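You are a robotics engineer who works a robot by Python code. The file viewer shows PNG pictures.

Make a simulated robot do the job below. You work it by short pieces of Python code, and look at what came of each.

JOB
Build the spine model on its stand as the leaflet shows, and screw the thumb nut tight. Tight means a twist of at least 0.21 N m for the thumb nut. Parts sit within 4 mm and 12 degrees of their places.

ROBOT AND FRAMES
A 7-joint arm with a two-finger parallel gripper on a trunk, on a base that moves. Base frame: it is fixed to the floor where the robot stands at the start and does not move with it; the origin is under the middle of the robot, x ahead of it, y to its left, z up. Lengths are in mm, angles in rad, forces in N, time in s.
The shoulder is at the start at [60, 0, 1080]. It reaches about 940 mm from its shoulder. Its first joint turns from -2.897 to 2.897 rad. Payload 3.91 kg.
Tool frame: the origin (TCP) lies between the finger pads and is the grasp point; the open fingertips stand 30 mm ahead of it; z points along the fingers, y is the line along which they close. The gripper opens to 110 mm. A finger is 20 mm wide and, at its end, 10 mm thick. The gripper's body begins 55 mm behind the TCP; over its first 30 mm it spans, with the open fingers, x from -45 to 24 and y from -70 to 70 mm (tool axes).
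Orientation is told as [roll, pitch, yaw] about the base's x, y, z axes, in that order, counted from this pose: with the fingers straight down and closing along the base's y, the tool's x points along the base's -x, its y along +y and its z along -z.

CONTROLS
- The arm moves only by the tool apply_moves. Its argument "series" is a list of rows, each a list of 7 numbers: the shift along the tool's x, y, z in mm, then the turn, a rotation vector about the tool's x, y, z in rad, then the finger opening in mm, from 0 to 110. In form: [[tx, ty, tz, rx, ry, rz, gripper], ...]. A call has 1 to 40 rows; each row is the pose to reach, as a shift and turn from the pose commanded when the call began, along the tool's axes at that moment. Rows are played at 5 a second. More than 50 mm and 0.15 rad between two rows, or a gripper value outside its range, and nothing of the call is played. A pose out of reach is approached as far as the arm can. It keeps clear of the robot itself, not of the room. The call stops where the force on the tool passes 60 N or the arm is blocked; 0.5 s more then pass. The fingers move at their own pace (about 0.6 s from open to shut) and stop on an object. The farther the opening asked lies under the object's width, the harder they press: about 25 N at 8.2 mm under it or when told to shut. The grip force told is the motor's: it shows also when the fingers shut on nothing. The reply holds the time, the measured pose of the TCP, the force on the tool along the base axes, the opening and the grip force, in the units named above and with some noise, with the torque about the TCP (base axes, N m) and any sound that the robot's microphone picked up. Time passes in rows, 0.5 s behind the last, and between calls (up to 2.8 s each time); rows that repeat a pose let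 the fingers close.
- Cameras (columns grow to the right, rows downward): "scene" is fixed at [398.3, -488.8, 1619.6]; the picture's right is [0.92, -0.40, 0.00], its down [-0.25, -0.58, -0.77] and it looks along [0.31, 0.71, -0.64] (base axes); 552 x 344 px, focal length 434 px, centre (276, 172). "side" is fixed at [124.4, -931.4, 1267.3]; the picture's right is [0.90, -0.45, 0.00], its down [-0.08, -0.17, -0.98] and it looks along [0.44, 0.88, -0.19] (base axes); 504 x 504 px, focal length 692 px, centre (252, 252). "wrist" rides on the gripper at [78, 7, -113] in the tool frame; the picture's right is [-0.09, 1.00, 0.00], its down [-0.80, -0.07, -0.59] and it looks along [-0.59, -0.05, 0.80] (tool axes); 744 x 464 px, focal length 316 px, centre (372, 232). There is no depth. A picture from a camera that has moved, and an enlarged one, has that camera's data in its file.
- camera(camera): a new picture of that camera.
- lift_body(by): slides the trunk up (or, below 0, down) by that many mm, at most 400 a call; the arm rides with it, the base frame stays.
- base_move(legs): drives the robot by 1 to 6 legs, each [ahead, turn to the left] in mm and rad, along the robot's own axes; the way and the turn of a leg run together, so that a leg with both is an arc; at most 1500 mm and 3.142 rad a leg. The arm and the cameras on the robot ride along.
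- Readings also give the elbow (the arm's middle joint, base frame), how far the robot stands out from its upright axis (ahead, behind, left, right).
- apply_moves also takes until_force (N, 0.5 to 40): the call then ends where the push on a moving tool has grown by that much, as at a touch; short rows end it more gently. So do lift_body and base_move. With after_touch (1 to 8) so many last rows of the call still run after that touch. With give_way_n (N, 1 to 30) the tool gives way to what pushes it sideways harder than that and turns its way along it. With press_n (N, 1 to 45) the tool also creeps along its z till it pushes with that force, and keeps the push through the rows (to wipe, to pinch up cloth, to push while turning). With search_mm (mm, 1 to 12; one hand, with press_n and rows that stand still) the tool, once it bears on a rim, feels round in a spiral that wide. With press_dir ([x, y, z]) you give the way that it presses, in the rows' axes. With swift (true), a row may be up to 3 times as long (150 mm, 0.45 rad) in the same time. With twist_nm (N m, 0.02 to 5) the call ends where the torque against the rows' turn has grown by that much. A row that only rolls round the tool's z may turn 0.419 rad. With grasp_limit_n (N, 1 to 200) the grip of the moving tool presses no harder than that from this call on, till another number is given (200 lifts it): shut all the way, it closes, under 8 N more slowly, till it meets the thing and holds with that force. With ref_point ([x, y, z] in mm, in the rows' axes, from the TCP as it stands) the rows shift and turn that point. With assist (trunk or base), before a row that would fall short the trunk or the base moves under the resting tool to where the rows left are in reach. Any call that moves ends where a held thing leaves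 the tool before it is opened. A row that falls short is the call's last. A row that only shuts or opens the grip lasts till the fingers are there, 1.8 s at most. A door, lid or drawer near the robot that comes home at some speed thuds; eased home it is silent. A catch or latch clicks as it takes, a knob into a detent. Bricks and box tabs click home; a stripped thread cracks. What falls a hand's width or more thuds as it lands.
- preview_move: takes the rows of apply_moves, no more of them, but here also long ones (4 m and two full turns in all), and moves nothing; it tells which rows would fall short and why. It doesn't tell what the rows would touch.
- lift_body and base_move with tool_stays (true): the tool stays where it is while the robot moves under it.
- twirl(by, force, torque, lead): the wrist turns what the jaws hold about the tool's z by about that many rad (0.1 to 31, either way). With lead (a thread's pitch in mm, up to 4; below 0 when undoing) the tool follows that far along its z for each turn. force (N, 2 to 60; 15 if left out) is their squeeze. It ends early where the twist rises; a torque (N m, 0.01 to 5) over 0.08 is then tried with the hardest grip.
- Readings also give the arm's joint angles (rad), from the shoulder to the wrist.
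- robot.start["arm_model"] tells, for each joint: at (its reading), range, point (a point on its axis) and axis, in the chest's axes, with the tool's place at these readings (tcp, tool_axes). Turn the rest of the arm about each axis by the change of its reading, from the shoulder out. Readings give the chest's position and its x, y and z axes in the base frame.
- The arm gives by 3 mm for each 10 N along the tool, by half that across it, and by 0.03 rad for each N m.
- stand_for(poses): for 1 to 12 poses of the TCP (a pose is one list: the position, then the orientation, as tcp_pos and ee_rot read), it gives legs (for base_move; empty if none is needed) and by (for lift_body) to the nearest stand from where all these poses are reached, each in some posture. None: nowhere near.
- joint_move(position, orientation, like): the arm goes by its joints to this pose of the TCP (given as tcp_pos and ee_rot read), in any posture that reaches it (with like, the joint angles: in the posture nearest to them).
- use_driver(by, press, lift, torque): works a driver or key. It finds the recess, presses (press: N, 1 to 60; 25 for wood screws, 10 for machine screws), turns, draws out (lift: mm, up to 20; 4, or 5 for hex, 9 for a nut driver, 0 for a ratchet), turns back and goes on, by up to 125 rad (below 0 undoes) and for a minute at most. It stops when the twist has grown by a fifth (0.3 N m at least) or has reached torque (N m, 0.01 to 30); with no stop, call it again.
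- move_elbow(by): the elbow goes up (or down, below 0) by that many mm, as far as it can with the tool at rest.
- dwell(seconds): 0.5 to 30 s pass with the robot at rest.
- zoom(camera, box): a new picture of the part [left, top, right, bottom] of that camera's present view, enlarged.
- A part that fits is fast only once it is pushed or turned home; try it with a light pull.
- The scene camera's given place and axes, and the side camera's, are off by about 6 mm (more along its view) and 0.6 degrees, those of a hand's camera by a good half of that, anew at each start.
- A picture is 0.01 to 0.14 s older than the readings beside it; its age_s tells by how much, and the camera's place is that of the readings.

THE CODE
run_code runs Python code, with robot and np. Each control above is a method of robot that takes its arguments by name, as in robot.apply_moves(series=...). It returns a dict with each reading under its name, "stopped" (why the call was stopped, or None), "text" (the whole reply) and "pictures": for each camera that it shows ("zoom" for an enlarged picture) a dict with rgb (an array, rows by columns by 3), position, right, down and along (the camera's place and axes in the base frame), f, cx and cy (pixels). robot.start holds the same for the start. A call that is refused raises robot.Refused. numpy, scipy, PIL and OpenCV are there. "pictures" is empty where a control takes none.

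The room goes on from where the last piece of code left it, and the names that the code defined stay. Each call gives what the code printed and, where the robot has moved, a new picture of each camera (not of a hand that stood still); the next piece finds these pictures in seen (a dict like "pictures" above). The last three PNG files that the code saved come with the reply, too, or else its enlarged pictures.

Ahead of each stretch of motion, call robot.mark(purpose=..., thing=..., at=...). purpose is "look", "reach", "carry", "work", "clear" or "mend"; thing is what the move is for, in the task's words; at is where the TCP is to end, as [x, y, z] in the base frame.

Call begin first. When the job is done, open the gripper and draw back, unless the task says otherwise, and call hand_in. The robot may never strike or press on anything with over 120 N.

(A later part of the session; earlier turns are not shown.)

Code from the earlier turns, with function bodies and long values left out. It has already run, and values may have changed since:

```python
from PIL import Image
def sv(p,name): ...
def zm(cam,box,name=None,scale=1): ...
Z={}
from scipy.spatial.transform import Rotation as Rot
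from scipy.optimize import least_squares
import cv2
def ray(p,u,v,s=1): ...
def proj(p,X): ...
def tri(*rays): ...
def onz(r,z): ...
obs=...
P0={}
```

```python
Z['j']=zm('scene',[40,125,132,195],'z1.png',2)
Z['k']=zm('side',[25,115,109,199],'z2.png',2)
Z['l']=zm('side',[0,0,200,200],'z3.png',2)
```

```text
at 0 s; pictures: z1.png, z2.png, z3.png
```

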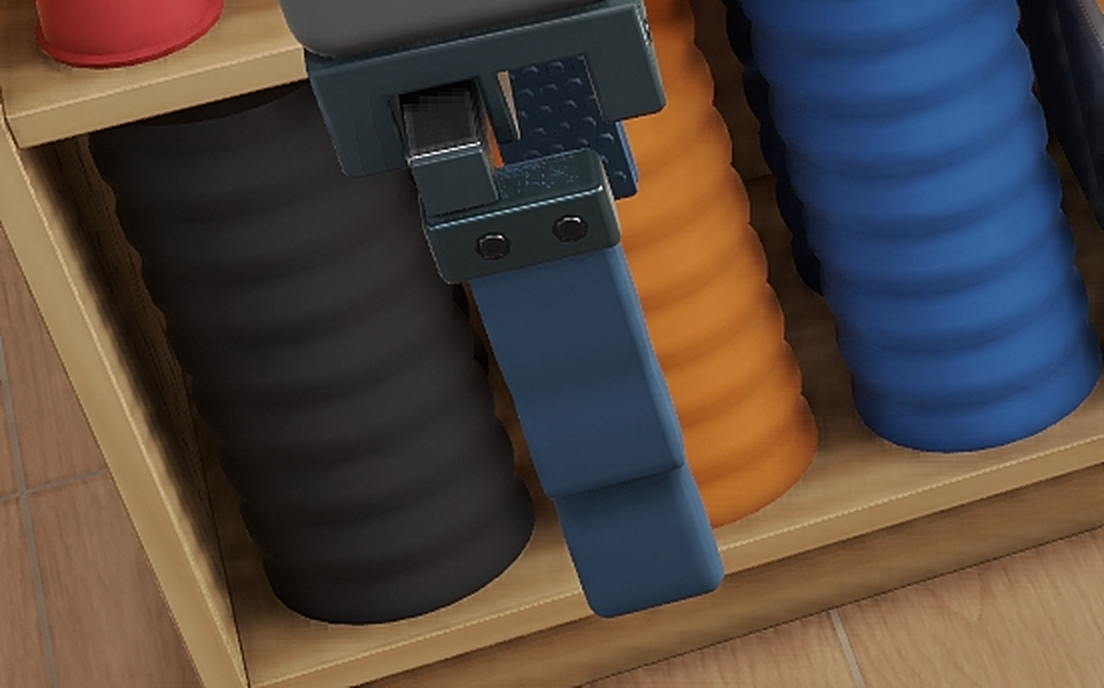

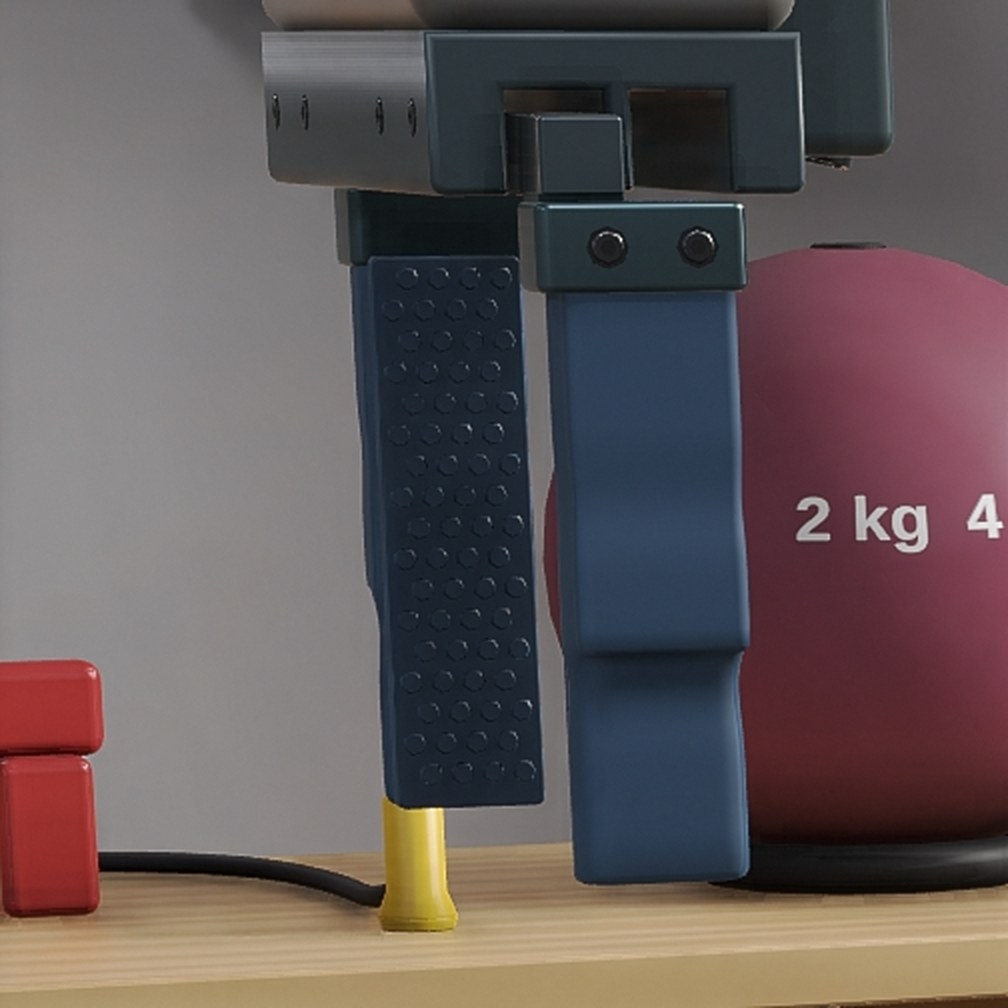

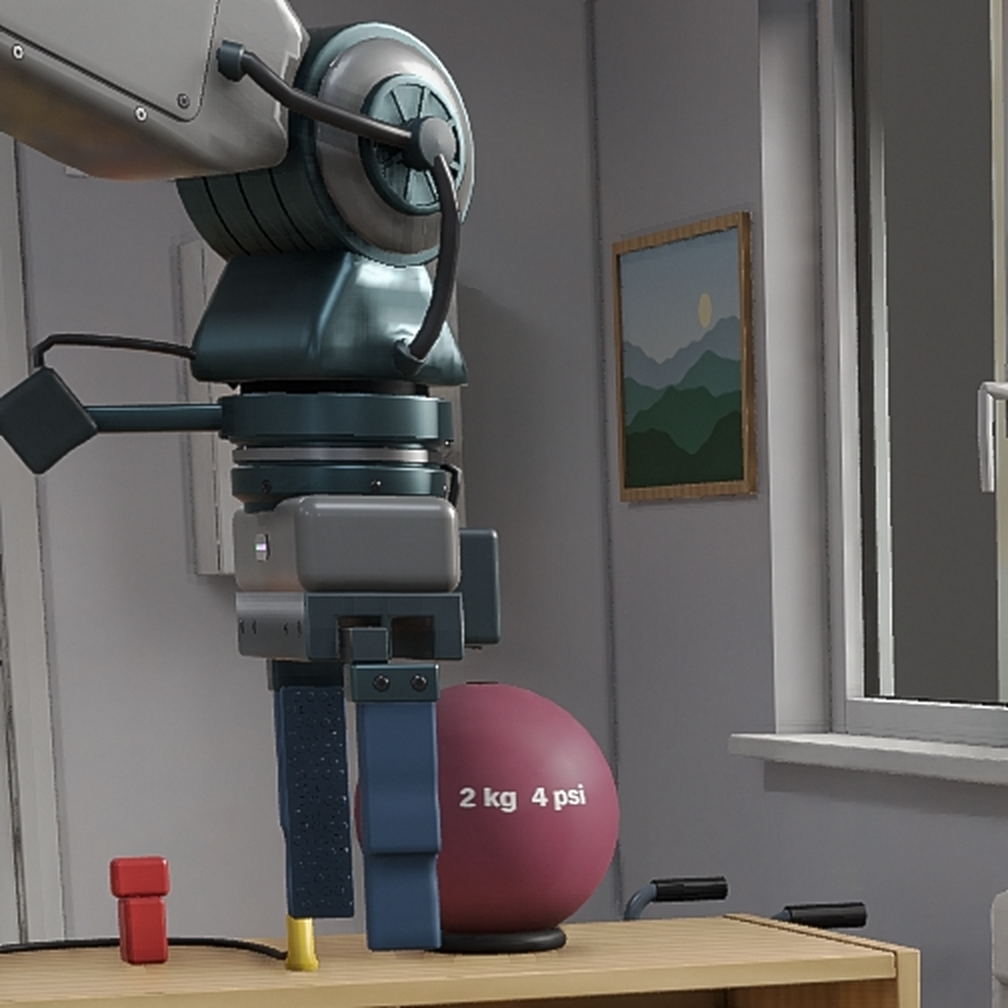

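```python
R0=np.diag([-1.,1,-1])
def Rtool(rpy): return Rot.from_euler('xyz',rpy).as_matrix()@R0
def rpy_of(R): return Rot.from_matrix(R@R0.T).as_euler('xyz')
st=robot.start
T0=(np.array(st['tcp_pos']),Rtool(st['ee_rot']))
def t2b(T,p): return T[0]+np.asarray(p,float)@T[1].T
for k in 'jk':
    print(k,{a:b for a,b in Z[k].items() if a in('f','cx','cy')})
    for p in [(10,-65,30),(-10,-65,30),(10,-55,30),(-10,-55,30),(10,55,30),(-10,55,30),(10,65,30),(-10,65,30)]:
        print(p,(proj(Z[k],t2b(T0,p))*2).round(0))
pw=robot.camera(camera='wrist')['pictures']['wrist']
print({a:b for a,b in pw.items() if a!='rgb'})
for p in [(10,-65,30),(-10,-65,30),(10,-55,30),(-10,-55,30),(10,55,30),(-10,55,30),(10,65,30),(-10,65,30)]:
    print(p,(proj(pw,t2b(T0,p))).round(1))
Z['m']=zm('wrist',[190,150,314,227],'z1.png',1.5)
Z['n']=zm('wrist',[450,135,574,212],'z2.png',1.5)
for k in 'mn':
    print(k,Z[k]['rgb'].shape,{a:b for a,b in Z[k].items() if a in('f','cx','cy')})
    for p in [(10,-65,30),(-10,-65,30),(10,-55,30),(-10,-55,30),(10,55,30),(-10,55,30),(10,65,30),(-10,65,30)]:
        print(p,(proj(Z[k],t2b(T0,p))*1.5).round(0))
```

```text
j {'f': 2135.2, 'cx': 1209.7, 'cy': 231.0}
(10, -65, 30) [641. 569.]
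(-10, -65, 30) [768. 537.]
(10, -55, 30) [635. 532.]
(-10, -55, 30) [761. 501.]
(10, 55, 30) [574. 175.]
(-10, 55, 30) [688. 150.]
(10, 65, 30) [569. 146.]
(-10, 65, 30) [682. 121.]
k {'f': 4154.2, 'cx': 1362.0, 'cy': 822.0}
(10, -65, 30) [558. 905.]
(-10, -65, 30) [719. 898.]
(10, -55, 30) [540. 898.]
(-10, -55, 30) [701. 891.]
(10, 55, 30) [368. 827.]
(-10, 55, 30) [517. 821.]
(10, 65, 30) [354. 821.]
(-10, 65, 30) [501. 815.]
{'position': array([ 273.6,  180.7, 1307.5]), 'right': array([8.700e-02, 9.962e-01, 9.000e-04]), 'down': array([ 0.8003, -0.0705,  0.5955]), 'along': array([ 0.5932, -0.0511, -0.8034]), 'f': 315.6, 'cx': 372.0, 'cy': 232.0, 'age_s': 0.027}
(10, -65, 30) [241.1 182.6]
(-10, -65, 30) [253.3 215.5]
(10, -55, 30) [260.5 181. ]
(-10, -55, 30) [271.4 214.1]
(10, 55, 30) [482.  163.3]
(-10, 55, 30) [477.4 198.8]
(10, 65, 30) [502.9 161.6]
(-10, 65, 30) [496.8 197.3]
m (464, 744, 3) {'f': 1893.5, 'cx': 1092.0, 'cy': 493.0}
(10, -65, 30) [460. 295.]
(-10, -65, 30) [570. 591.]
(10, -55, 30) [634. 281.]
(-10, -55, 30) [733. 579.]
(10, 55, 30) [2628.  121.]
(-10, 55, 30) [2587.  441.]
(10, 65, 30) [2816.  106.]
(-10, 65, 30) [2761.  427.]
n (464, 744, 3) {'f': 1893.5, 'cx': -468.0, 'cy': 583.0}
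(10, -65, 30) [-1880.   430.]
(-10, -65, 30) [-1770.   726.]
(10, -55, 30) [-1706.   416.]
(-10, -55, 30) [-1607.   714.]
(10, 55, 30) [288. 256.]
(-10, 55, 30) [247. 576.]
(10, 65, 30) [476. 241.]
(-10, 65, 30) [421. 562.]
at 0 s; pictures: z1.png, z2.png
```

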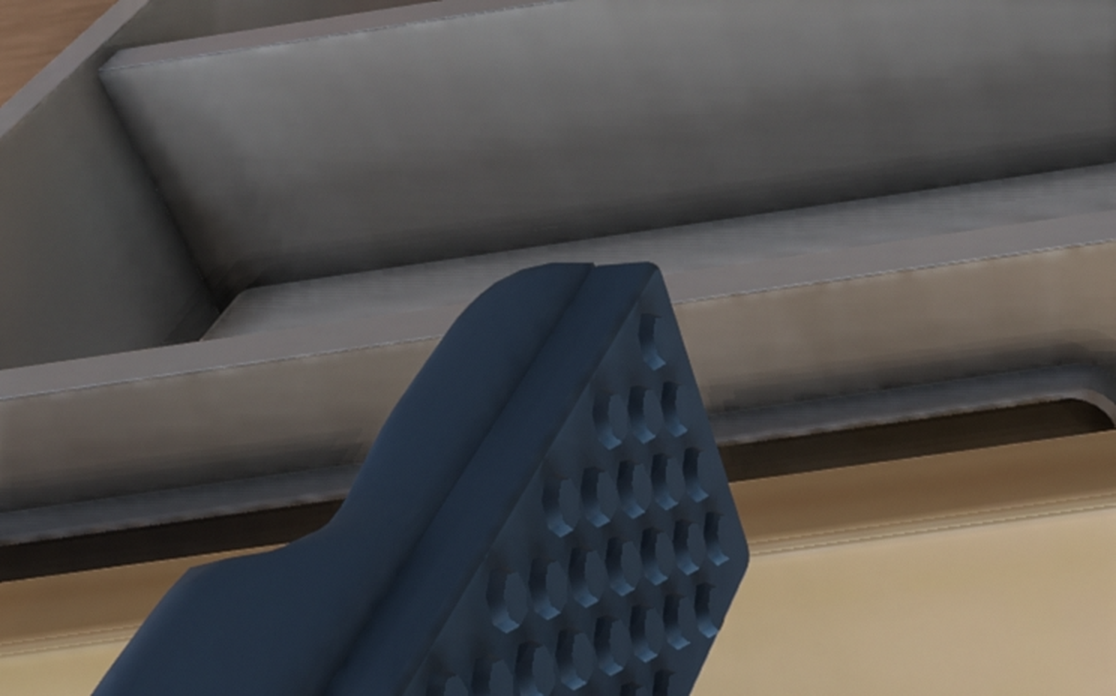

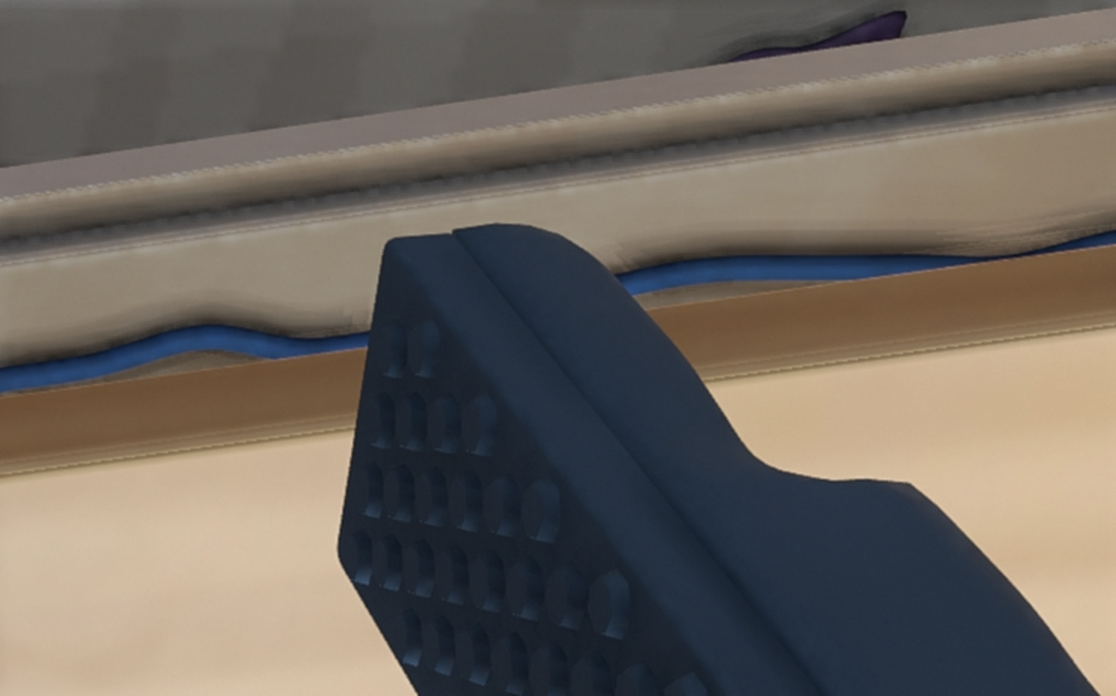

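```python
def corr_fixed(p,c):
    q=dict(p); Rm=np.stack([p['right'],p['down'],p['along']],1)
    U,_,Vt=np.linalg.svd(Rm); Rm=U@Vt
    Rn=Rm@Rot.from_rotvec(c[3:]).as_matrix()
    q['position']=np.array(p['position'])+Rm@c[:3]; q['right'],q['down'],q['along']=Rn.T
    return q
def camname(p):
    if abs(p['position'][2]-1619.6)<.01 and abs(p['position'][0]-398.3)<.01: return 'scene'
    if abs(p['position'][2]-1267.3)<.01 and abs(p['position'][0]-124.4)<.01: return 'side'
    return 'wrist'
grip=[('j',598,620,(10,-64,29.5)),('j',725,585,(-10,-64,29.5)),('j',638,195,(-10,56,30)),
('k',398,808,(10,56,30)),('k',545,803,(-10,56,30)),('k',750,880,(-10,-64,30)),('k',575,882,(10,-56,30))]
keys=list(obs)
def res(x):
    C={'scene':x[:6],'side':x[6:12]}; X=dict(zip(keys,x[12:].reshape(-1,3)))
    r=[]
    for c in C.values(): r+=list(c[:3]/np.array([4,4,8]))+list(c[3:]/0.007)
    for k in keys:
        for z,u,v in obs[k]:
            r+=list((proj(corr_fixed(Z[z],C[camname(Z[z])]),X[k])*2-[u,v])/2)
    for z,u,v,p in grip:
        r+=list((proj(corr_fixed(Z[z],C[camname(Z[z])]),t2b(T0,p))*2-[u,v])/5)
    r+=list((X['tip']-X['rodbase'])[:2]/0.7)
    zz=np.array([X[k][2] for k in ['dA','dB','dC','dD','dE']]); r+=list((zz-zz.mean())/0.3)
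    return np.array(r)
x0=np.concatenate([np.zeros(12)]+[P0[k] for k in keys])
s=least_squares(res,x0,x_scale='jac'); print(s.cost,s.x[:12].round(4))
CAL={'scene':s.x[:6],'side':s.x[6:12]}
P1=dict(zip(keys,s.x[12:].reshape(-1,3)))
cov=np.linalg.inv(s.jac.T@s.jac); sd=np.sqrt(np.diag(cov))[12:].reshape(-1,3)
for k,e in zip(keys,sd): print(k,P1[k].round(1),e.round(1))
print(res(s.x).round(1))
def cf(p): return corr_fixed(p,CAL[camname(p)])
sc=cf(st['pictures']['scene']); sdc=cf(st['pictures']['side'])
zt=P1['dA'][2]-9-3
for n,(u,v) in dict(tabFL=(137,110),tabF=(248,344),tabBL=(286,74),leafL=(305,210),leafR=(420,344)).items(): print(n,onz(ray(sc,u,v),zt).round(0))
print('leaf top left',tri(ray(sc,368,104),ray(sdc,361,192)))
print('handle end',tri(ray(sc,276,30),ray(sdc,246,212)))
r=robot.camera(camera='wrist'); print(r.keys()); print(r['text'])
```

```text
7.26578099186753 [-2.8573e+00 -3.7805e+00  1.5994e+00  5.4000e-03  1.1400e-02  4.2000e-03
  3.6790e-01  9.4210e-01 -8.8540e-01 -9.0000e-04 -3.6000e-03 -1.7000e-03]
orange [707.5 638.9 889.6] [3.  5.6 2.4]
red [861.1 692.5 889.4] [4.2 6.8 2.7]
purple [739.6 510.6 889.5] [3.  4.6 2.3]
blue [721.  372.4 889.3] [2.7 3.6 2.1]
green [851.6 398.6 889. ] [3.6 4.3 2.4]
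nut [674.7 528.7 886.5] [2.6 4.5 2.2]
dA [721.3 590.  872.3] [3.  5.1 2.4]
dB [804.7 602.5 872.3] [3.5 5.4 2.4]
dC [912.7 670.2 872.3] [4.4 6.2 2.4]
dD [674.3 455.  872.4] [2.5 4.1 2.3]
dE [849.5 295.6 872.3] [3.5 3.6 2.4]
blue_c [716.4 344.8 884.4] [2.6 3.4 2.1]
green_c [852.4 369.9 884.3] [3.5 4.1 2.4]
tip [6.8890e+02 1.0000e-01 1.1358e+03] [1.9 1.9 1. ]
rodbase [ 6.887e+02 -1.000e-01  9.477e+02] [2.1 2.  1.7]
sacr_hole [717.6   4.3 943.3] [2.3 2.3 1.8]
[-0.7 -0.9  0.2  0.8  1.6  0.6  0.1  0.2 -0.1 -0.1 -0.5 -0.2  0.2  0.
 -0.2 -0.   0.4  0.1 -0.3 -0.   0.2  0.  -0.2 -0.  -0.1 -0.   0.1  0.
 -0.3 -0.   0.3  0.  -0.1 -0.   0.1  0.   0.3 -0.  -0.2  0.1 -0.4 -0.
  0.3  0.  -0.1  0.1  0.1 -0.2 -0.2 -0.2  0.2  0.4 -0.4  0.1  0.3 -0.2
 -0.7 -0.1  0.6  0.1  1.   0.1 -0.8 -0.  -0.6  0.2  0.5 -0.1 -0.1 -0.3
  0.1  0.2  1.3  0.1 -1.  -0.  -0.5 -0.4 -0.1  0.1  0.7  0.2  0.2  0.2
  0.3  0.2 -0.3 -0.1 -0.3 -0.3  0.2  0.2  0.1 -0.  -0.1  0.2 -0.1]
tabFL [491. 857. 860.]
tabF [527. -75. 860.]
tabBL [1062.  896.  860.]
leafL [787. 201. 860.]
leafR [ 820. -206.  860.]
leaf top left (array([ 934.65121591,  210.74651553, 1124.20537402]), [np.float64(2.796869364625697), np.float64(2.7968693646255494)])
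handle end (array([1085.02825816, 1051.00130775,  974.54172136]), [np.float64(3.310198652312067), np.float64(3.3101986523119247)])
dict_keys(['stopped', 'text', 'taken', 'pictures'])
taken
at 0 s; pictures: none, as the robot has not moved
```

```python
def rect(p,z,cx,cy,half,res=0.2):
    # top view: image up = +x, image left = +y
    n=int(2*half/res); g=(np.arange(n)+.5)*res-half
    Yy,Xx=np.meshgrid(cy-g,cx-g)
    uv=proj(p,np.stack([Xx,Yy,np.full_like(Xx,z)],-1))-0.5
    return cv2.remap(np.asarray(p['rgb']).astype(np.uint8),uv[...,0].astype(np.float32),uv[...,1].astype(np.float32),cv2.INTER_CUBIC)
def zoom_at(cam,X,w,h=None,pc=None):
    pc=pc or (sc if cam=='scene' else sdc)
    u,v=proj(pc,X); H,W=pc['rgb'].shape[:2]; h=h or w*H/W
    l=min(max(u-w/2,0),W-w); t=min(max(v-h/2,0),H-h)
    return zm(cam,[int(round(l)),int(round(t)),int(round(l+w)),int(round(t+h))])
def grid(im,res,step=10):
    im=im.copy(); n=im.shape[0]; c=n//2
    for k in range(-20,21):
        q=int(round(c+k*step/res))
        if 0<=q<n:
            im[q,::4]=(0,0,0) ; im[::4,q]=(0,0,0)
    return im
ims=[]
ZP={}
for k in ['dA','dB','dC','dD','dE','nut']:
    p=cf(zoom_at('scene',P1[k],92)); ZP[k]=p
    ims.append(grid(rect(p,P1[k][2],*P1[k][:2],35,0.2),0.2))
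Image.fromarray(np.vstack([np.hstack(ims[:3]),np.hstack(ims[3:])])).save('z1.png')
ims=[]
for k in ['purple','blue','green','orange','red','rodbase']:
    p=cf(zoom_at('scene',P1[k],92)); ZP[k]=p
    ims.append(grid(rect(p,P1[k][2],*P1[k][:2],80,0.4),0.4))
Image.fromarray(np.vstack([np.hstack(ims[:3]),np.hstack(ims[3:])])).save('z2.png')
p=cf(zm('scene',[185,85,335,215])); Image.fromarray(grid(rect(p,866,780,480,280,0.56),0.56,50)).save('z3.png')
```

```text
at 0 s; pictures: z1.png, z2.png, z3.png
```

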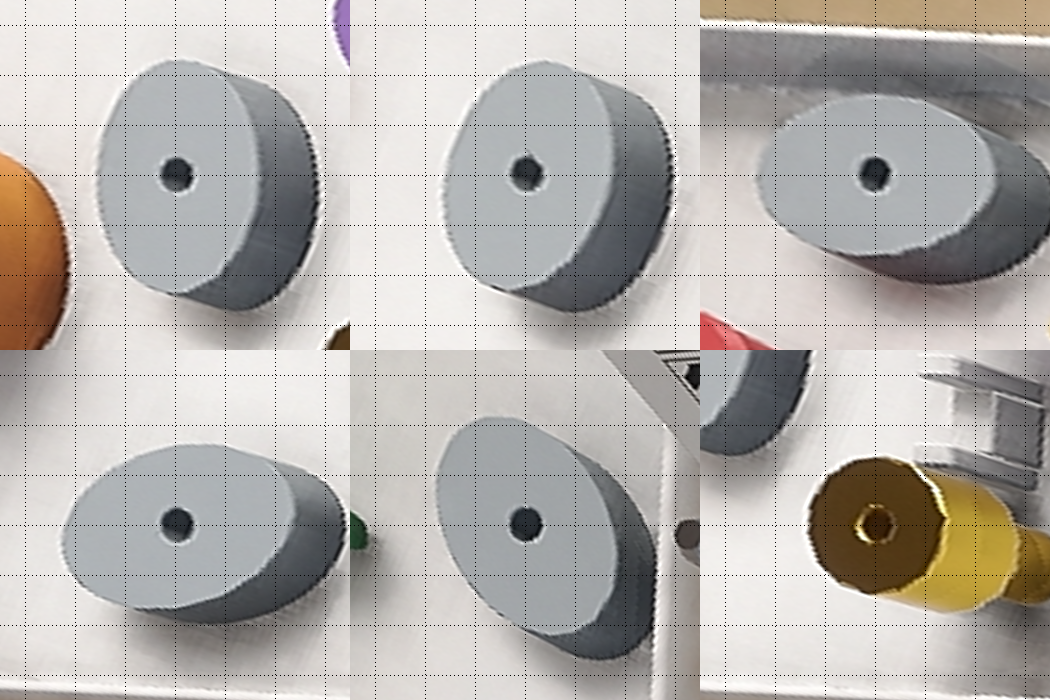

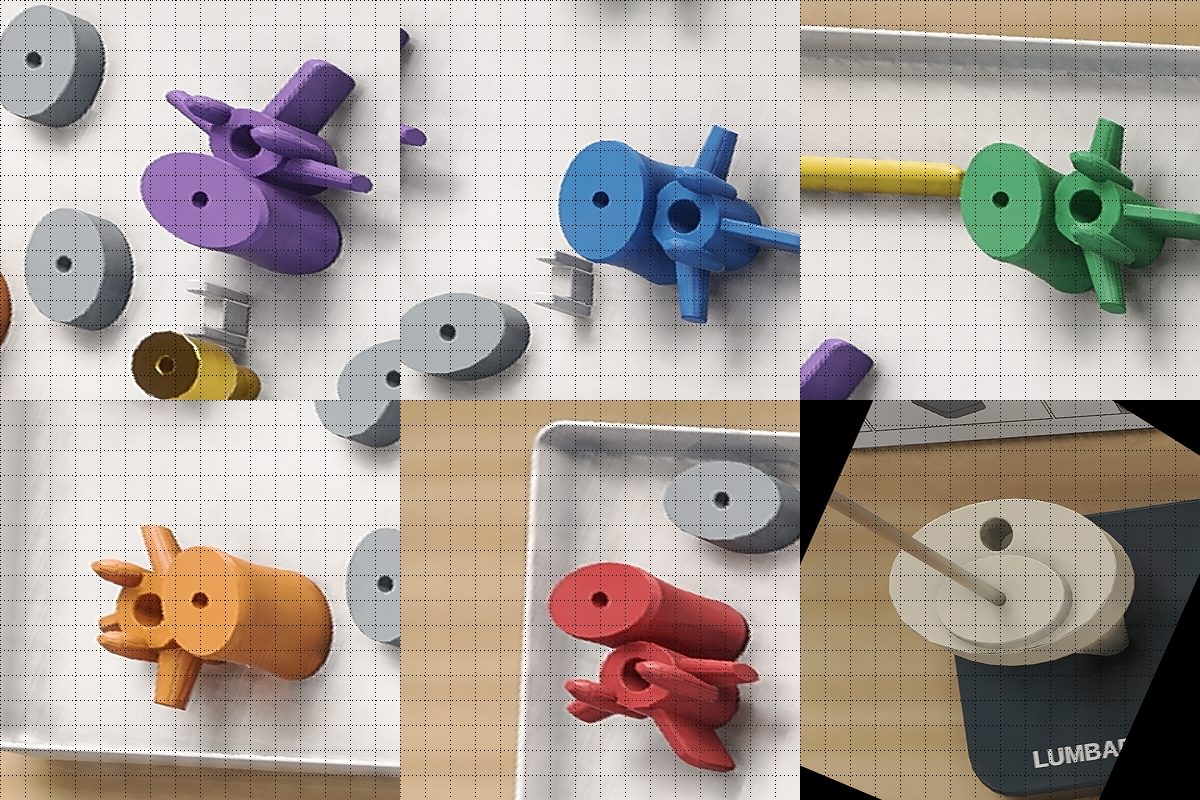

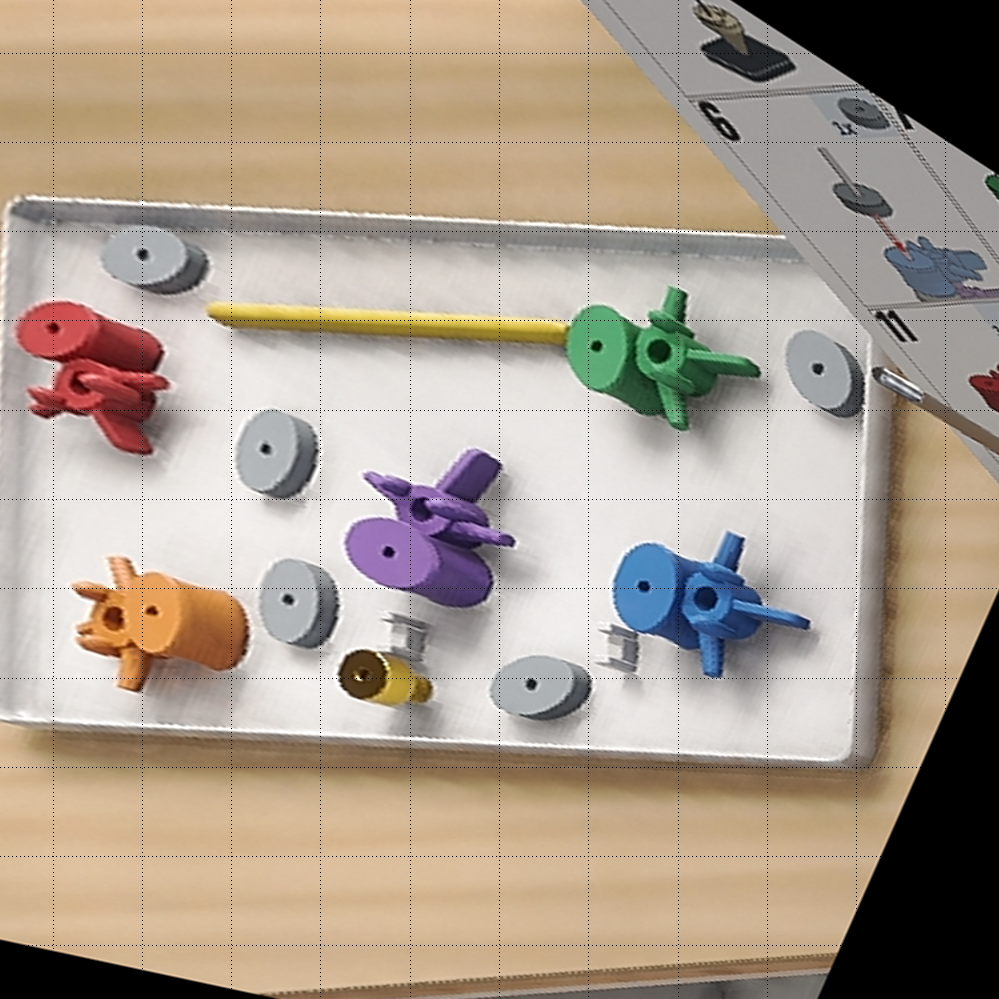

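```python
am=st['arm_model']; Q0=np.array(am['at']); QR=np.array(am['range']); AP=np.array(am['point']); AA=np.array(am['axis']); AA/=np.linalg.norm(AA,axis=1)[:,None]
TA=np.array(am['tool_axes']).T; TP=np.array(am['tcp'])
def rotm(a,t):
    K=np.array([[0,-a[2],a[1]],[a[2],0,-a[0]],[-a[1],a[0],0]]); return np.eye(3)+np.sin(t)*K+(1-np.cos(t))*K@K
def fk(q,full=False):
    R=np.eye(3); t=np.zeros(3); pts=[]; axs=[]
    for i in range(7):
        pts.append(R@AP[i]+t); axs.append(R@AA[i])
        Ri=rotm(AA[i],q[i]-Q0[i]); ti=AP[i]-Ri@AP[i]
        t=R@ti+t; R=R@Ri
    p=R@TP+t; Rt=R@TA
    return (p,Rt,np.array(pts),np.array(axs)) if full else (p,Rt)
def Rg(psi,a):
    psi=np.radians(psi); a=np.radians(a)
    z=np.array([np.sin(a)*np.cos(psi),np.sin(a)*np.sin(psi),-np.cos(a)]); x=np.array([np.cos(a)*np.cos(psi),np.cos(a)*np.sin(psi),np.sin(a)])
    return np.stack([x,np.cross(z,x),z],1)
def chest(bx,by,h,z=1079.3): return np.array([bx,by,z]),Rot.from_euler('z',h).as_matrix()
def ik(p,R,ch,q0,w=0.02,wm=0.3):
    pc=ch[1].T@(p-ch[0]); Rc=ch[1].T@R
    mid=QR.mean(1); half=(QR[:,1]-QR[:,0])/2
    def f(q):
        pp,RR=fk(q)
        return np.concatenate([(pp-pc),300*Rot.from_matrix(RR@Rc.T).as_rotvec(),w*(q-q0)*10,wm*((q-mid)/half)**4*5])
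    s=least_squares(f,np.clip(q0,QR[:,0]+1e-3,QR[:,1]-1e-3),bounds=(QR[:,0],QR[:,1]))
    return s.x,np.linalg.norm(s.fun[:6])
APEX=np.array([-10,0,30.])
def tcp_for(X,psi,a,ref=APEX):
    R=Rg(psi,a); return np.asarray(X,float)-R@ref,R
poses={'dD':((674,455,864),10,45),'top8':((689,0,1145),8,45),'bot8':((689,0,949),8,45),'purple':((740,511,870),-28,45),'blue':((721,372,870),-99,45),'green':((852,399,870),-88,45),
'orange':((707,639,870),92,45),'dA':((721,590,864),0,45),'dB':((805,602,864),-15,45),'dE':((850,296,864),25,45),'dC':((913,670,864),-2,45),'top-82':((689,0,1145),-82,45),'bot-82':((689,0,980),-82,45)}
rng=np.random.default_rng(0)
ch=chest(200,370,0)
for k,(X,psi,a) in poses.items():
    p,R=tcp_for(X,psi,a); sols=[]
    for q5,q6,q7 in [(1.5,1,1.5),(1.5,-1,1.5),(-1.5,1,-1.5),(-1.5,-1,-1.5)]:
        q,e=ik(p,R,ch,np.array([0,.5,0,1.7,q5,q6,q7]))
        if e<1 and not any(np.abs(q-s_).max()<0.3 for s_ in sols): sols.append(q)
    print(k); [print('   ',s_.round(2),'elbow',(fk(s_,True)[2][3]+ch[0]).round(0)) for s_ in sols]
zm('scene',[0,250,150,344],'z1.png',2)
print(robot.preview_move(series=[[0,0,10,0,0,0,110]]))
```

```text
dD
top8
    [ 0.61  0.31 -0.44  1.72  1.03  1.04  1.48] elbow [ 373.  271. 1431.]
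    [ 0.33  0.38 -0.81  1.72 -1.98 -1.15 -1.73] elbow [ 407.  290. 1423.]
bot8
    [ 0.74  0.59 -0.29  1.93  1.42  0.84  0.92] elbow [ 430.  200. 1376.]
    [1.01 0.57 0.06 1.93 1.28 0.69 0.97] elbow [ 387.  171. 1379.]
    [ 0.96  0.57 -0.01  1.93 -1.83 -0.72 -2.18] elbow [ 396.  176. 1379.]
    [ 0.67  0.6  -0.38  1.93 -1.69 -0.89 -2.23] elbow [ 442.  208. 1373.]
purple
    [ 0.17  0.89  0.9   2.18  1.23 -1.26  2.5 ] elbow [ 571.  346. 1300.]
    [-0.42  0.64  0.17  2.19 -1.76  0.77 -0.48] elbow [ 492.  481. 1362.]
    [-0.79  0.65 -0.27  2.19 -1.71  0.53 -0.42] elbow [ 449.  548. 1359.]
blue
    [-0.33  0.79 -0.02  1.8   2.38 -1.11  2.59] elbow [ 539.  466. 1321.]
    [-0.42  0.79 -0.13  1.8  -0.69  1.07 -0.61] elbow [ 533.  485. 1320.]
green
    [-0.18  1.    0.21  1.35  2.17 -1.3   2.38] elbow [ 592.  439. 1255.]
    [-0.41  0.99 -0.16  1.35 -0.69  1.15 -0.9 ] elbow [ 573.  498. 1257.]
orange
    [-0.11  0.72  0.16  1.97  1.23  0.71  0.68] elbow [ 537.  406. 1339.]
    [0.18 0.79 0.53 1.97 0.95 0.51 0.87] elbow [ 553.  336. 1322.]
    [ 0.11  0.77  0.44  1.97 -2.11 -0.56 -2.34] elbow [ 549.  354. 1328.]
dA
    [ 0.25  1.03  1.07  2.27  0.93 -1.24  2.25] elbow [ 593.  319. 1259.]
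    [-0.04  0.75  0.68  2.28 -2.19  0.93 -0.64] elbow [ 540.  406. 1337.]
dB
    [-1.23  0.96 -0.83  1.93  2.05 -0.03  2.17] elbow [ 394.  669. 1276.]
    [ 0.07  1.02  0.91  1.93  1.16 -1.18  2.23] elbow [ 596.  376. 1260.]
    [-0.52  0.75  0.11  1.93 -1.75  0.64 -0.7 ] elbow [ 506.  517. 1332.]
    [-0.93  0.79 -0.41  1.93 -1.63  0.34 -0.62] elbow [ 448.  598. 1321.]
dE
    [ 0.17  0.74 -0.18  1.96  1.91  0.63  0.68] elbow [ 539.  316. 1335.]
    [ 1.01  1.02  0.94  1.96  0.88 -0.14  1.21] elbow [ 464.  102. 1259.]
    [ 1.04  1.06  0.99  1.96 -2.11  0.18 -2.11] elbow [ 459.   91. 1247.]
    [-0.42  1.04 -0.97  1.96 -1.07 -1.16 -2.17] elbow [ 582.  478. 1253.]
dC
    [-0.44  0.93  0.17  1.52  1.51 -0.5   1.98] elbow [ 552.  515. 1277.]
    [-0.13  1.05  0.67  1.52  1.27 -0.8   1.89] elbow [ 598.  438. 1244.]
    [-0.54  0.92  0.02  1.52 -1.55  0.41 -1.16] elbow [ 538.  539. 1279.]
    [-0.75  0.95 -0.3   1.52 -1.29  0.23 -1.24] elbow [ 508.  587. 1273.]
top-82
    [ 1.07  0.31  0.72  1.79  2.03 -0.97  1.62] elbow [ 350.  258. 1433.]
    [ 0.48  0.24 -0.01  1.78 -0.9   0.82 -1.65] elbow [ 374.  311. 1439.]
bot-82
    [ 0.31  0.48 -0.21  1.98  1.88 -0.55  2.04] elbow [ 457.  298. 1399.]
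    [ 0.33  0.48 -0.19  1.98 -1.27  0.56 -1.1 ] elbow [ 456.  296. 1399.]
    [ 0.07  0.53 -0.51  1.98 -1.09  0.43 -1.21] elbow [ 478.  335. 1391.]
{'stopped': None, 'text': 'every row is in reach', 'every row is in reach': '', 'pictures': {}}
at 0 s; pictures: scene, wrist, side, z1.png
```

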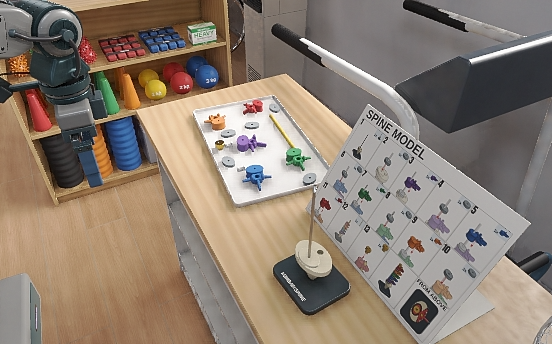

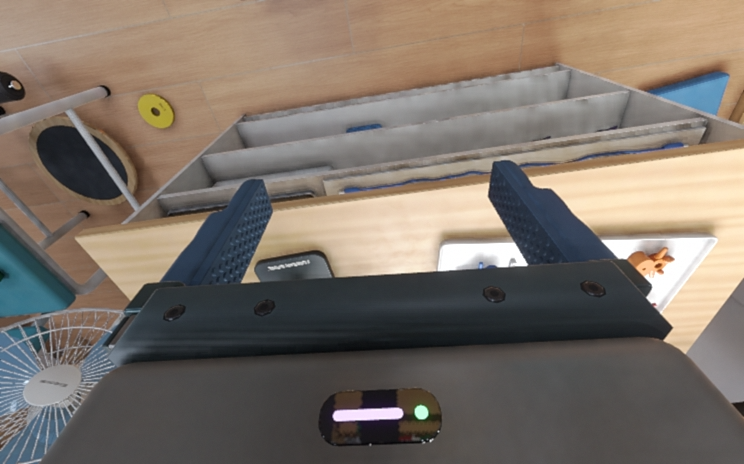

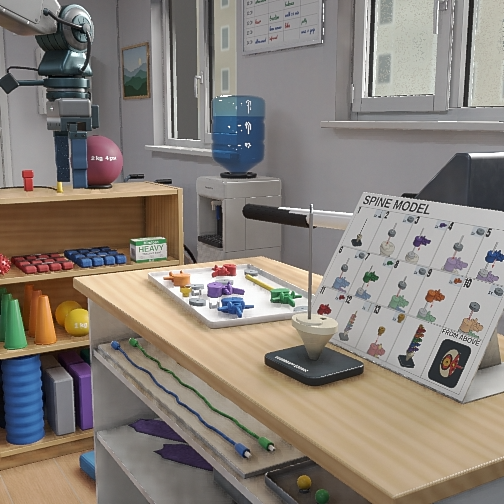

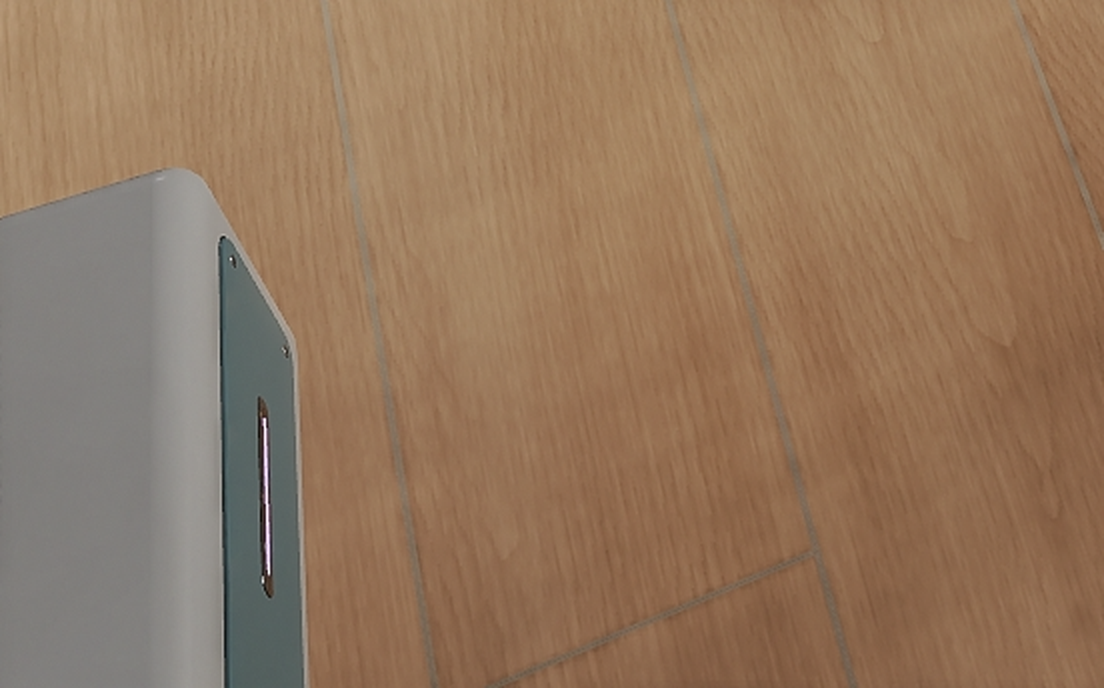

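```python
pw=st['pictures']['wrist']
for n,(u,v) in dict(footR=(240,118),footL=(560,65),mat1=(650,92),mat2=(728,72),plate=(157,110)).items(): print(n,onz(ray(pw,u,v),0).round(0))
for n,(u,v) in dict(edge1=(76,237),edge2=(400,186),edge3=(744,143)).items(): print(n,onz(ray(pw,u,v),860).round(0))
for n,(u,v) in dict(shelf1=(55,205),shelf2=(160,172),foot=(180,255),foot2=(215,335)).items(): print(n,onz(ray(sc,u,v),0).round(0))
print(onz(ray(sc,27,275),300))
# the cord
Z['o']=zm('scene',[245,103,317,148],'z1.png',2)
Z['p']=zm('side',[325,300,375,350],'z2.png',2)
Z['q']=zm('side',[345,295,385,335],'z3.png',2)
```

```text
footR [ 617. -387.    0.]
footL [533. 859.   0.]
mat1 [ 659. 1232.    0.]
mat2 [ 612. 1493.    0.]
plate [ 558. -707.    0.]
edge1 [ 569. -375.  860.]
edge2 [517. 205. 860.]
edge3 [490. 708. 860.]
shelf1 [  13. 1556.    0.]
shelf2 [ 592. 1608.    0.]
foot [541. 943.  -0.]
foot2 [565. 478.  -0.]
[-29.29502782 816.03774669 300.        ]
at 0 s; pictures: z1.png, z2.png, z3.png
```

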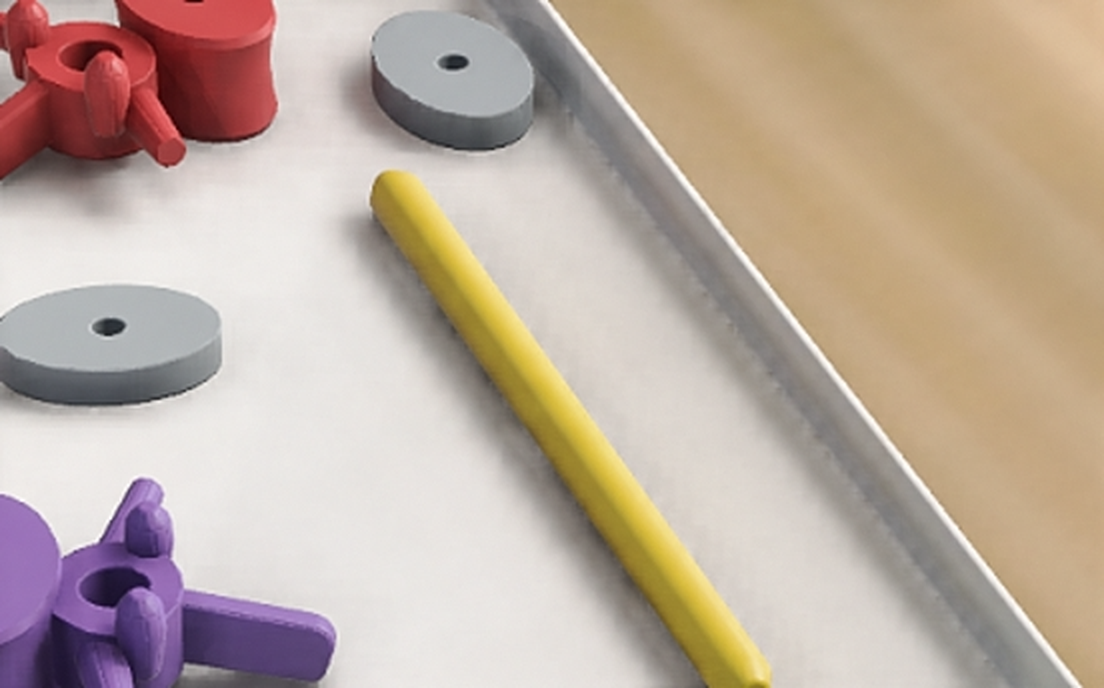

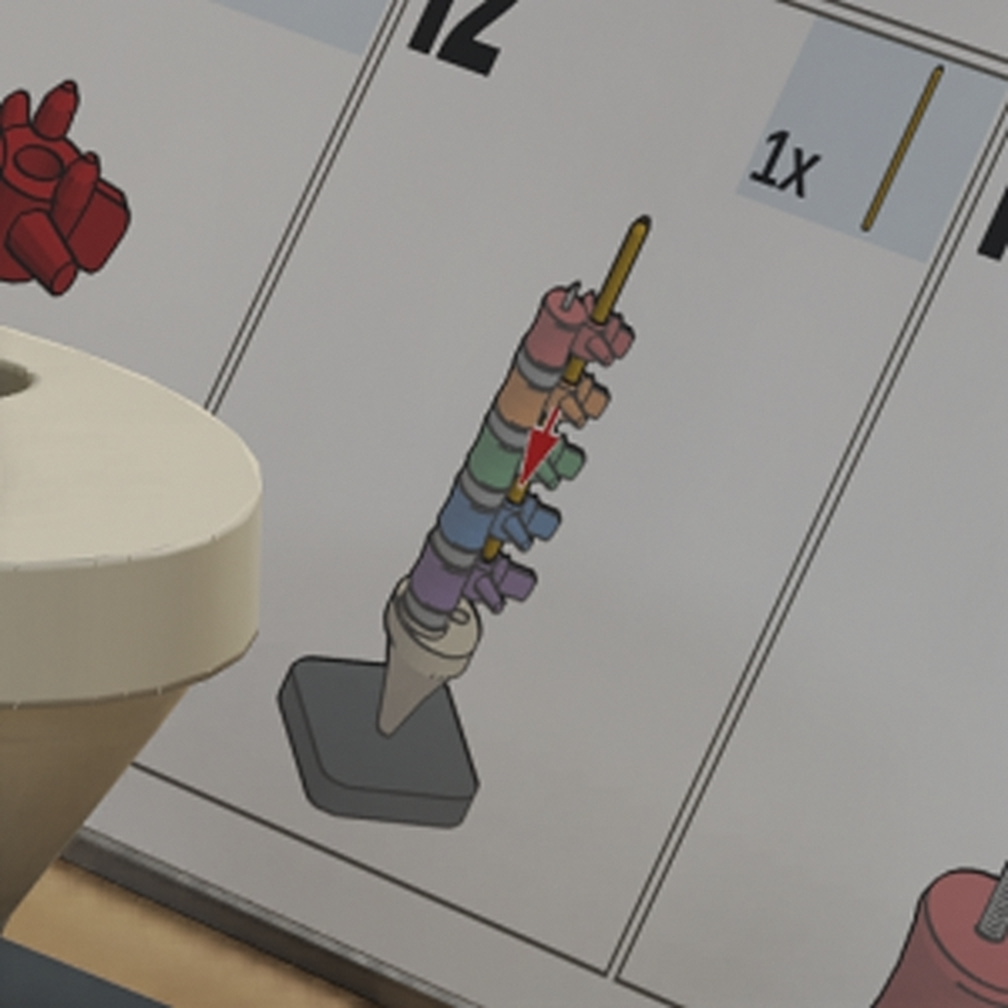

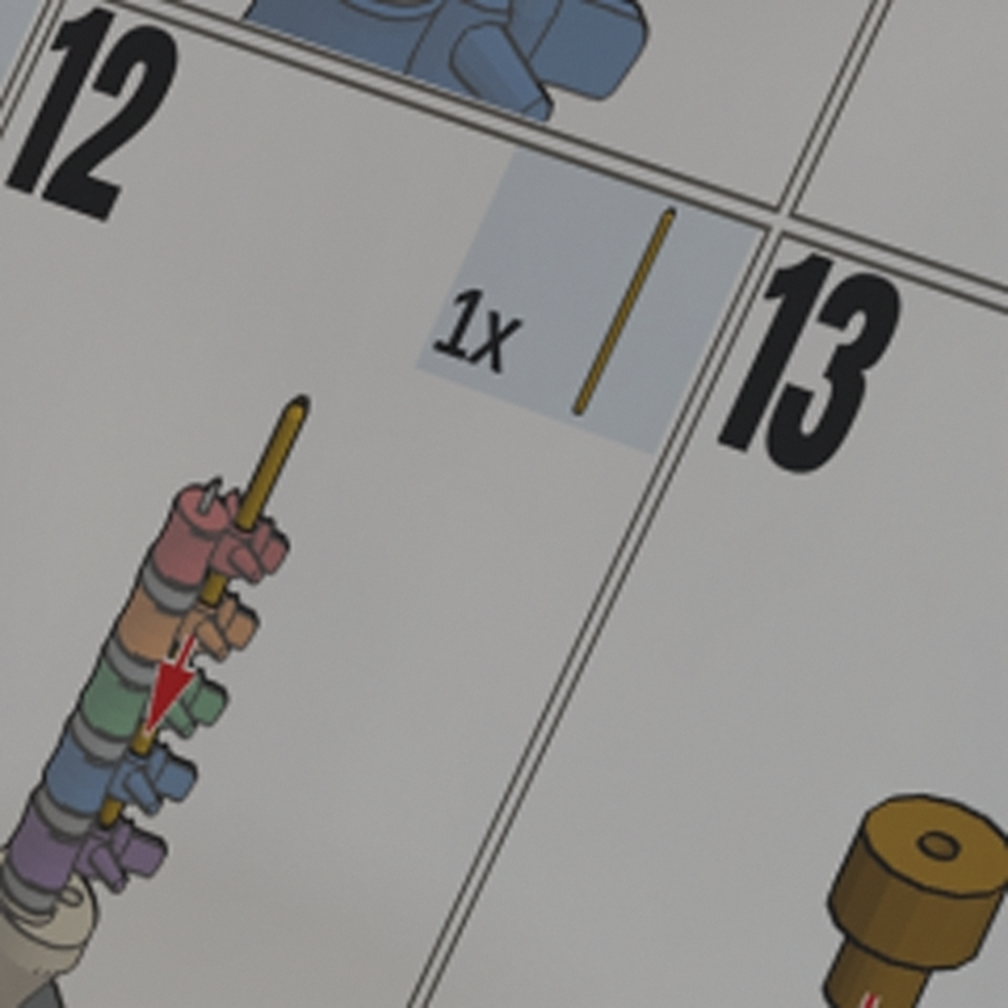

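```python
for i in range(4):
    p=robot.camera(camera='wrist')['pictures']['wrist']; print(p['position'],p['right'],p['down'],p['along'],p['age_s'])
print(robot.stand_for(poses=[list(tcp_for(X,psi,a)[0])+list(rpy_of(Rg(psi,a))) for X,psi,a in [((805,602,864),-15,45),((689,0,1145),-82,45),((689,0,949),8,45),((913,670,864),-2,33),((861,692,870),195,0)]]))
```

```text
[ 273.6  180.7 1307.5] [8.700e-02 9.962e-01 9.000e-04] [ 0.8003 -0.0705  0.5955] [ 0.5932 -0.0511 -0.8034] 0.027
[ 273.6  180.7 1307.5] [8.700e-02 9.962e-01 9.000e-04] [ 0.8003 -0.0705  0.5955] [ 0.5932 -0.0511 -0.8034] 0.027
[ 273.6  180.7 1307.5] [8.700e-02 9.962e-01 9.000e-04] [ 0.8003 -0.0705  0.5955] [ 0.5932 -0.0511 -0.8034] 0.027
[ 273.6  180.7 1307.5] [8.700e-02 9.962e-01 9.000e-04] [ 0.8003 -0.0705  0.5955] [ 0.5932 -0.0511 -0.8034] 0.027
{'stopped': None, 'text': 'legs: [[0.0, 1.107], [503.1, 0.0], [0.0, -1.107]]\nby: 0.0', 'legs': [[0.0, 1.107], [503.1, 0.0], [0.0, -1.107]], 'by': 0.0, 'pictures': {}}
at 0 s; pictures: scene, wrist, side
```

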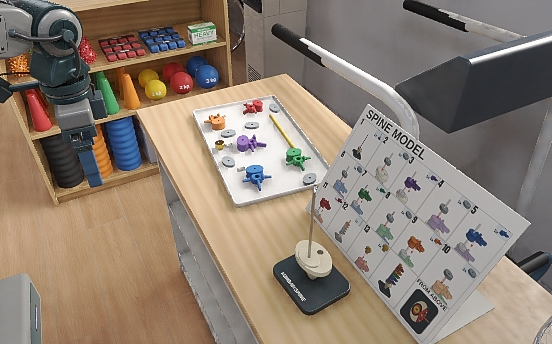

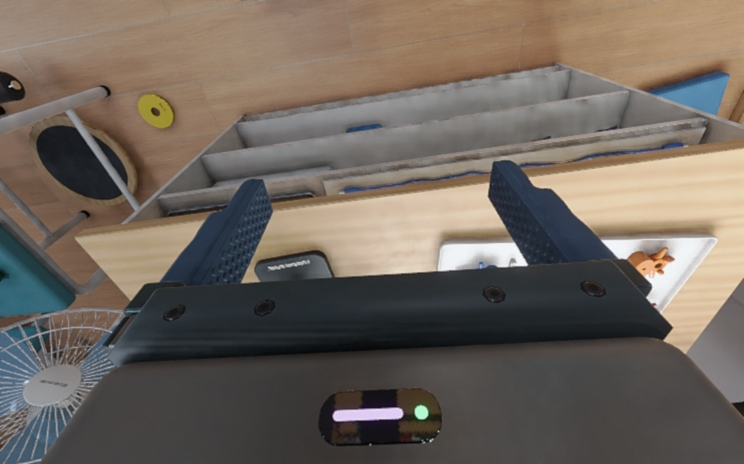

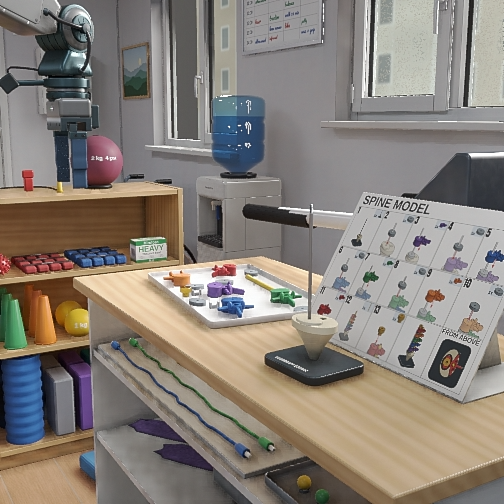

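```python
LOG=[]
def upd(r,show=True):
    global cur
    cur=r; LOG.append({k:v for k,v in r.items() if k!='pictures'})
    if show: print(r['text'])
    return r
def Tcur(): return np.array(cur['tcp_pos'],float),Rtool(cur['ee_rot'])
robot.mark(purpose='reach',thing='first disc',at=[557,573,1194])
r=upd(robot.base_move(legs=[[np.pi/2*70,np.pi/2],[260,0],[np.pi/2*70,-np.pi/2],[62,0]]))
```

```text
clock: 10.6
tcp_pos: [567.4, 555.4, 1196.1]
ee_rot: [0.0, -0.002, -0.029]
contact_force: [0.6, 0.3, -0.3]
moment: [0.03, -0.01, 0.0]
finger_gap: 110.0
grasp_force: 0.0
joint angles: [-0.627, -0.117, -0.084, 1.97, -0.01, 1.288, 0.546]
elbow: [267.3, 384.1, 1461.6]
trunk travel left (down, up): [-525.0, 85.0]
robot x, y, heading: [207.5, 393.4, -0.027]
stands out: [406.0, 256.0, 258.0, 258.0]
chest position: [210.3, 391.7, 1079.1]
chest axes: [[0.9996, -0.0281, -0.0002], [0.0281, 0.9996, -0.0001], [0.0002, 0.0001, 1.0]]
at 11 s; pictures: scene, wrist, side
```

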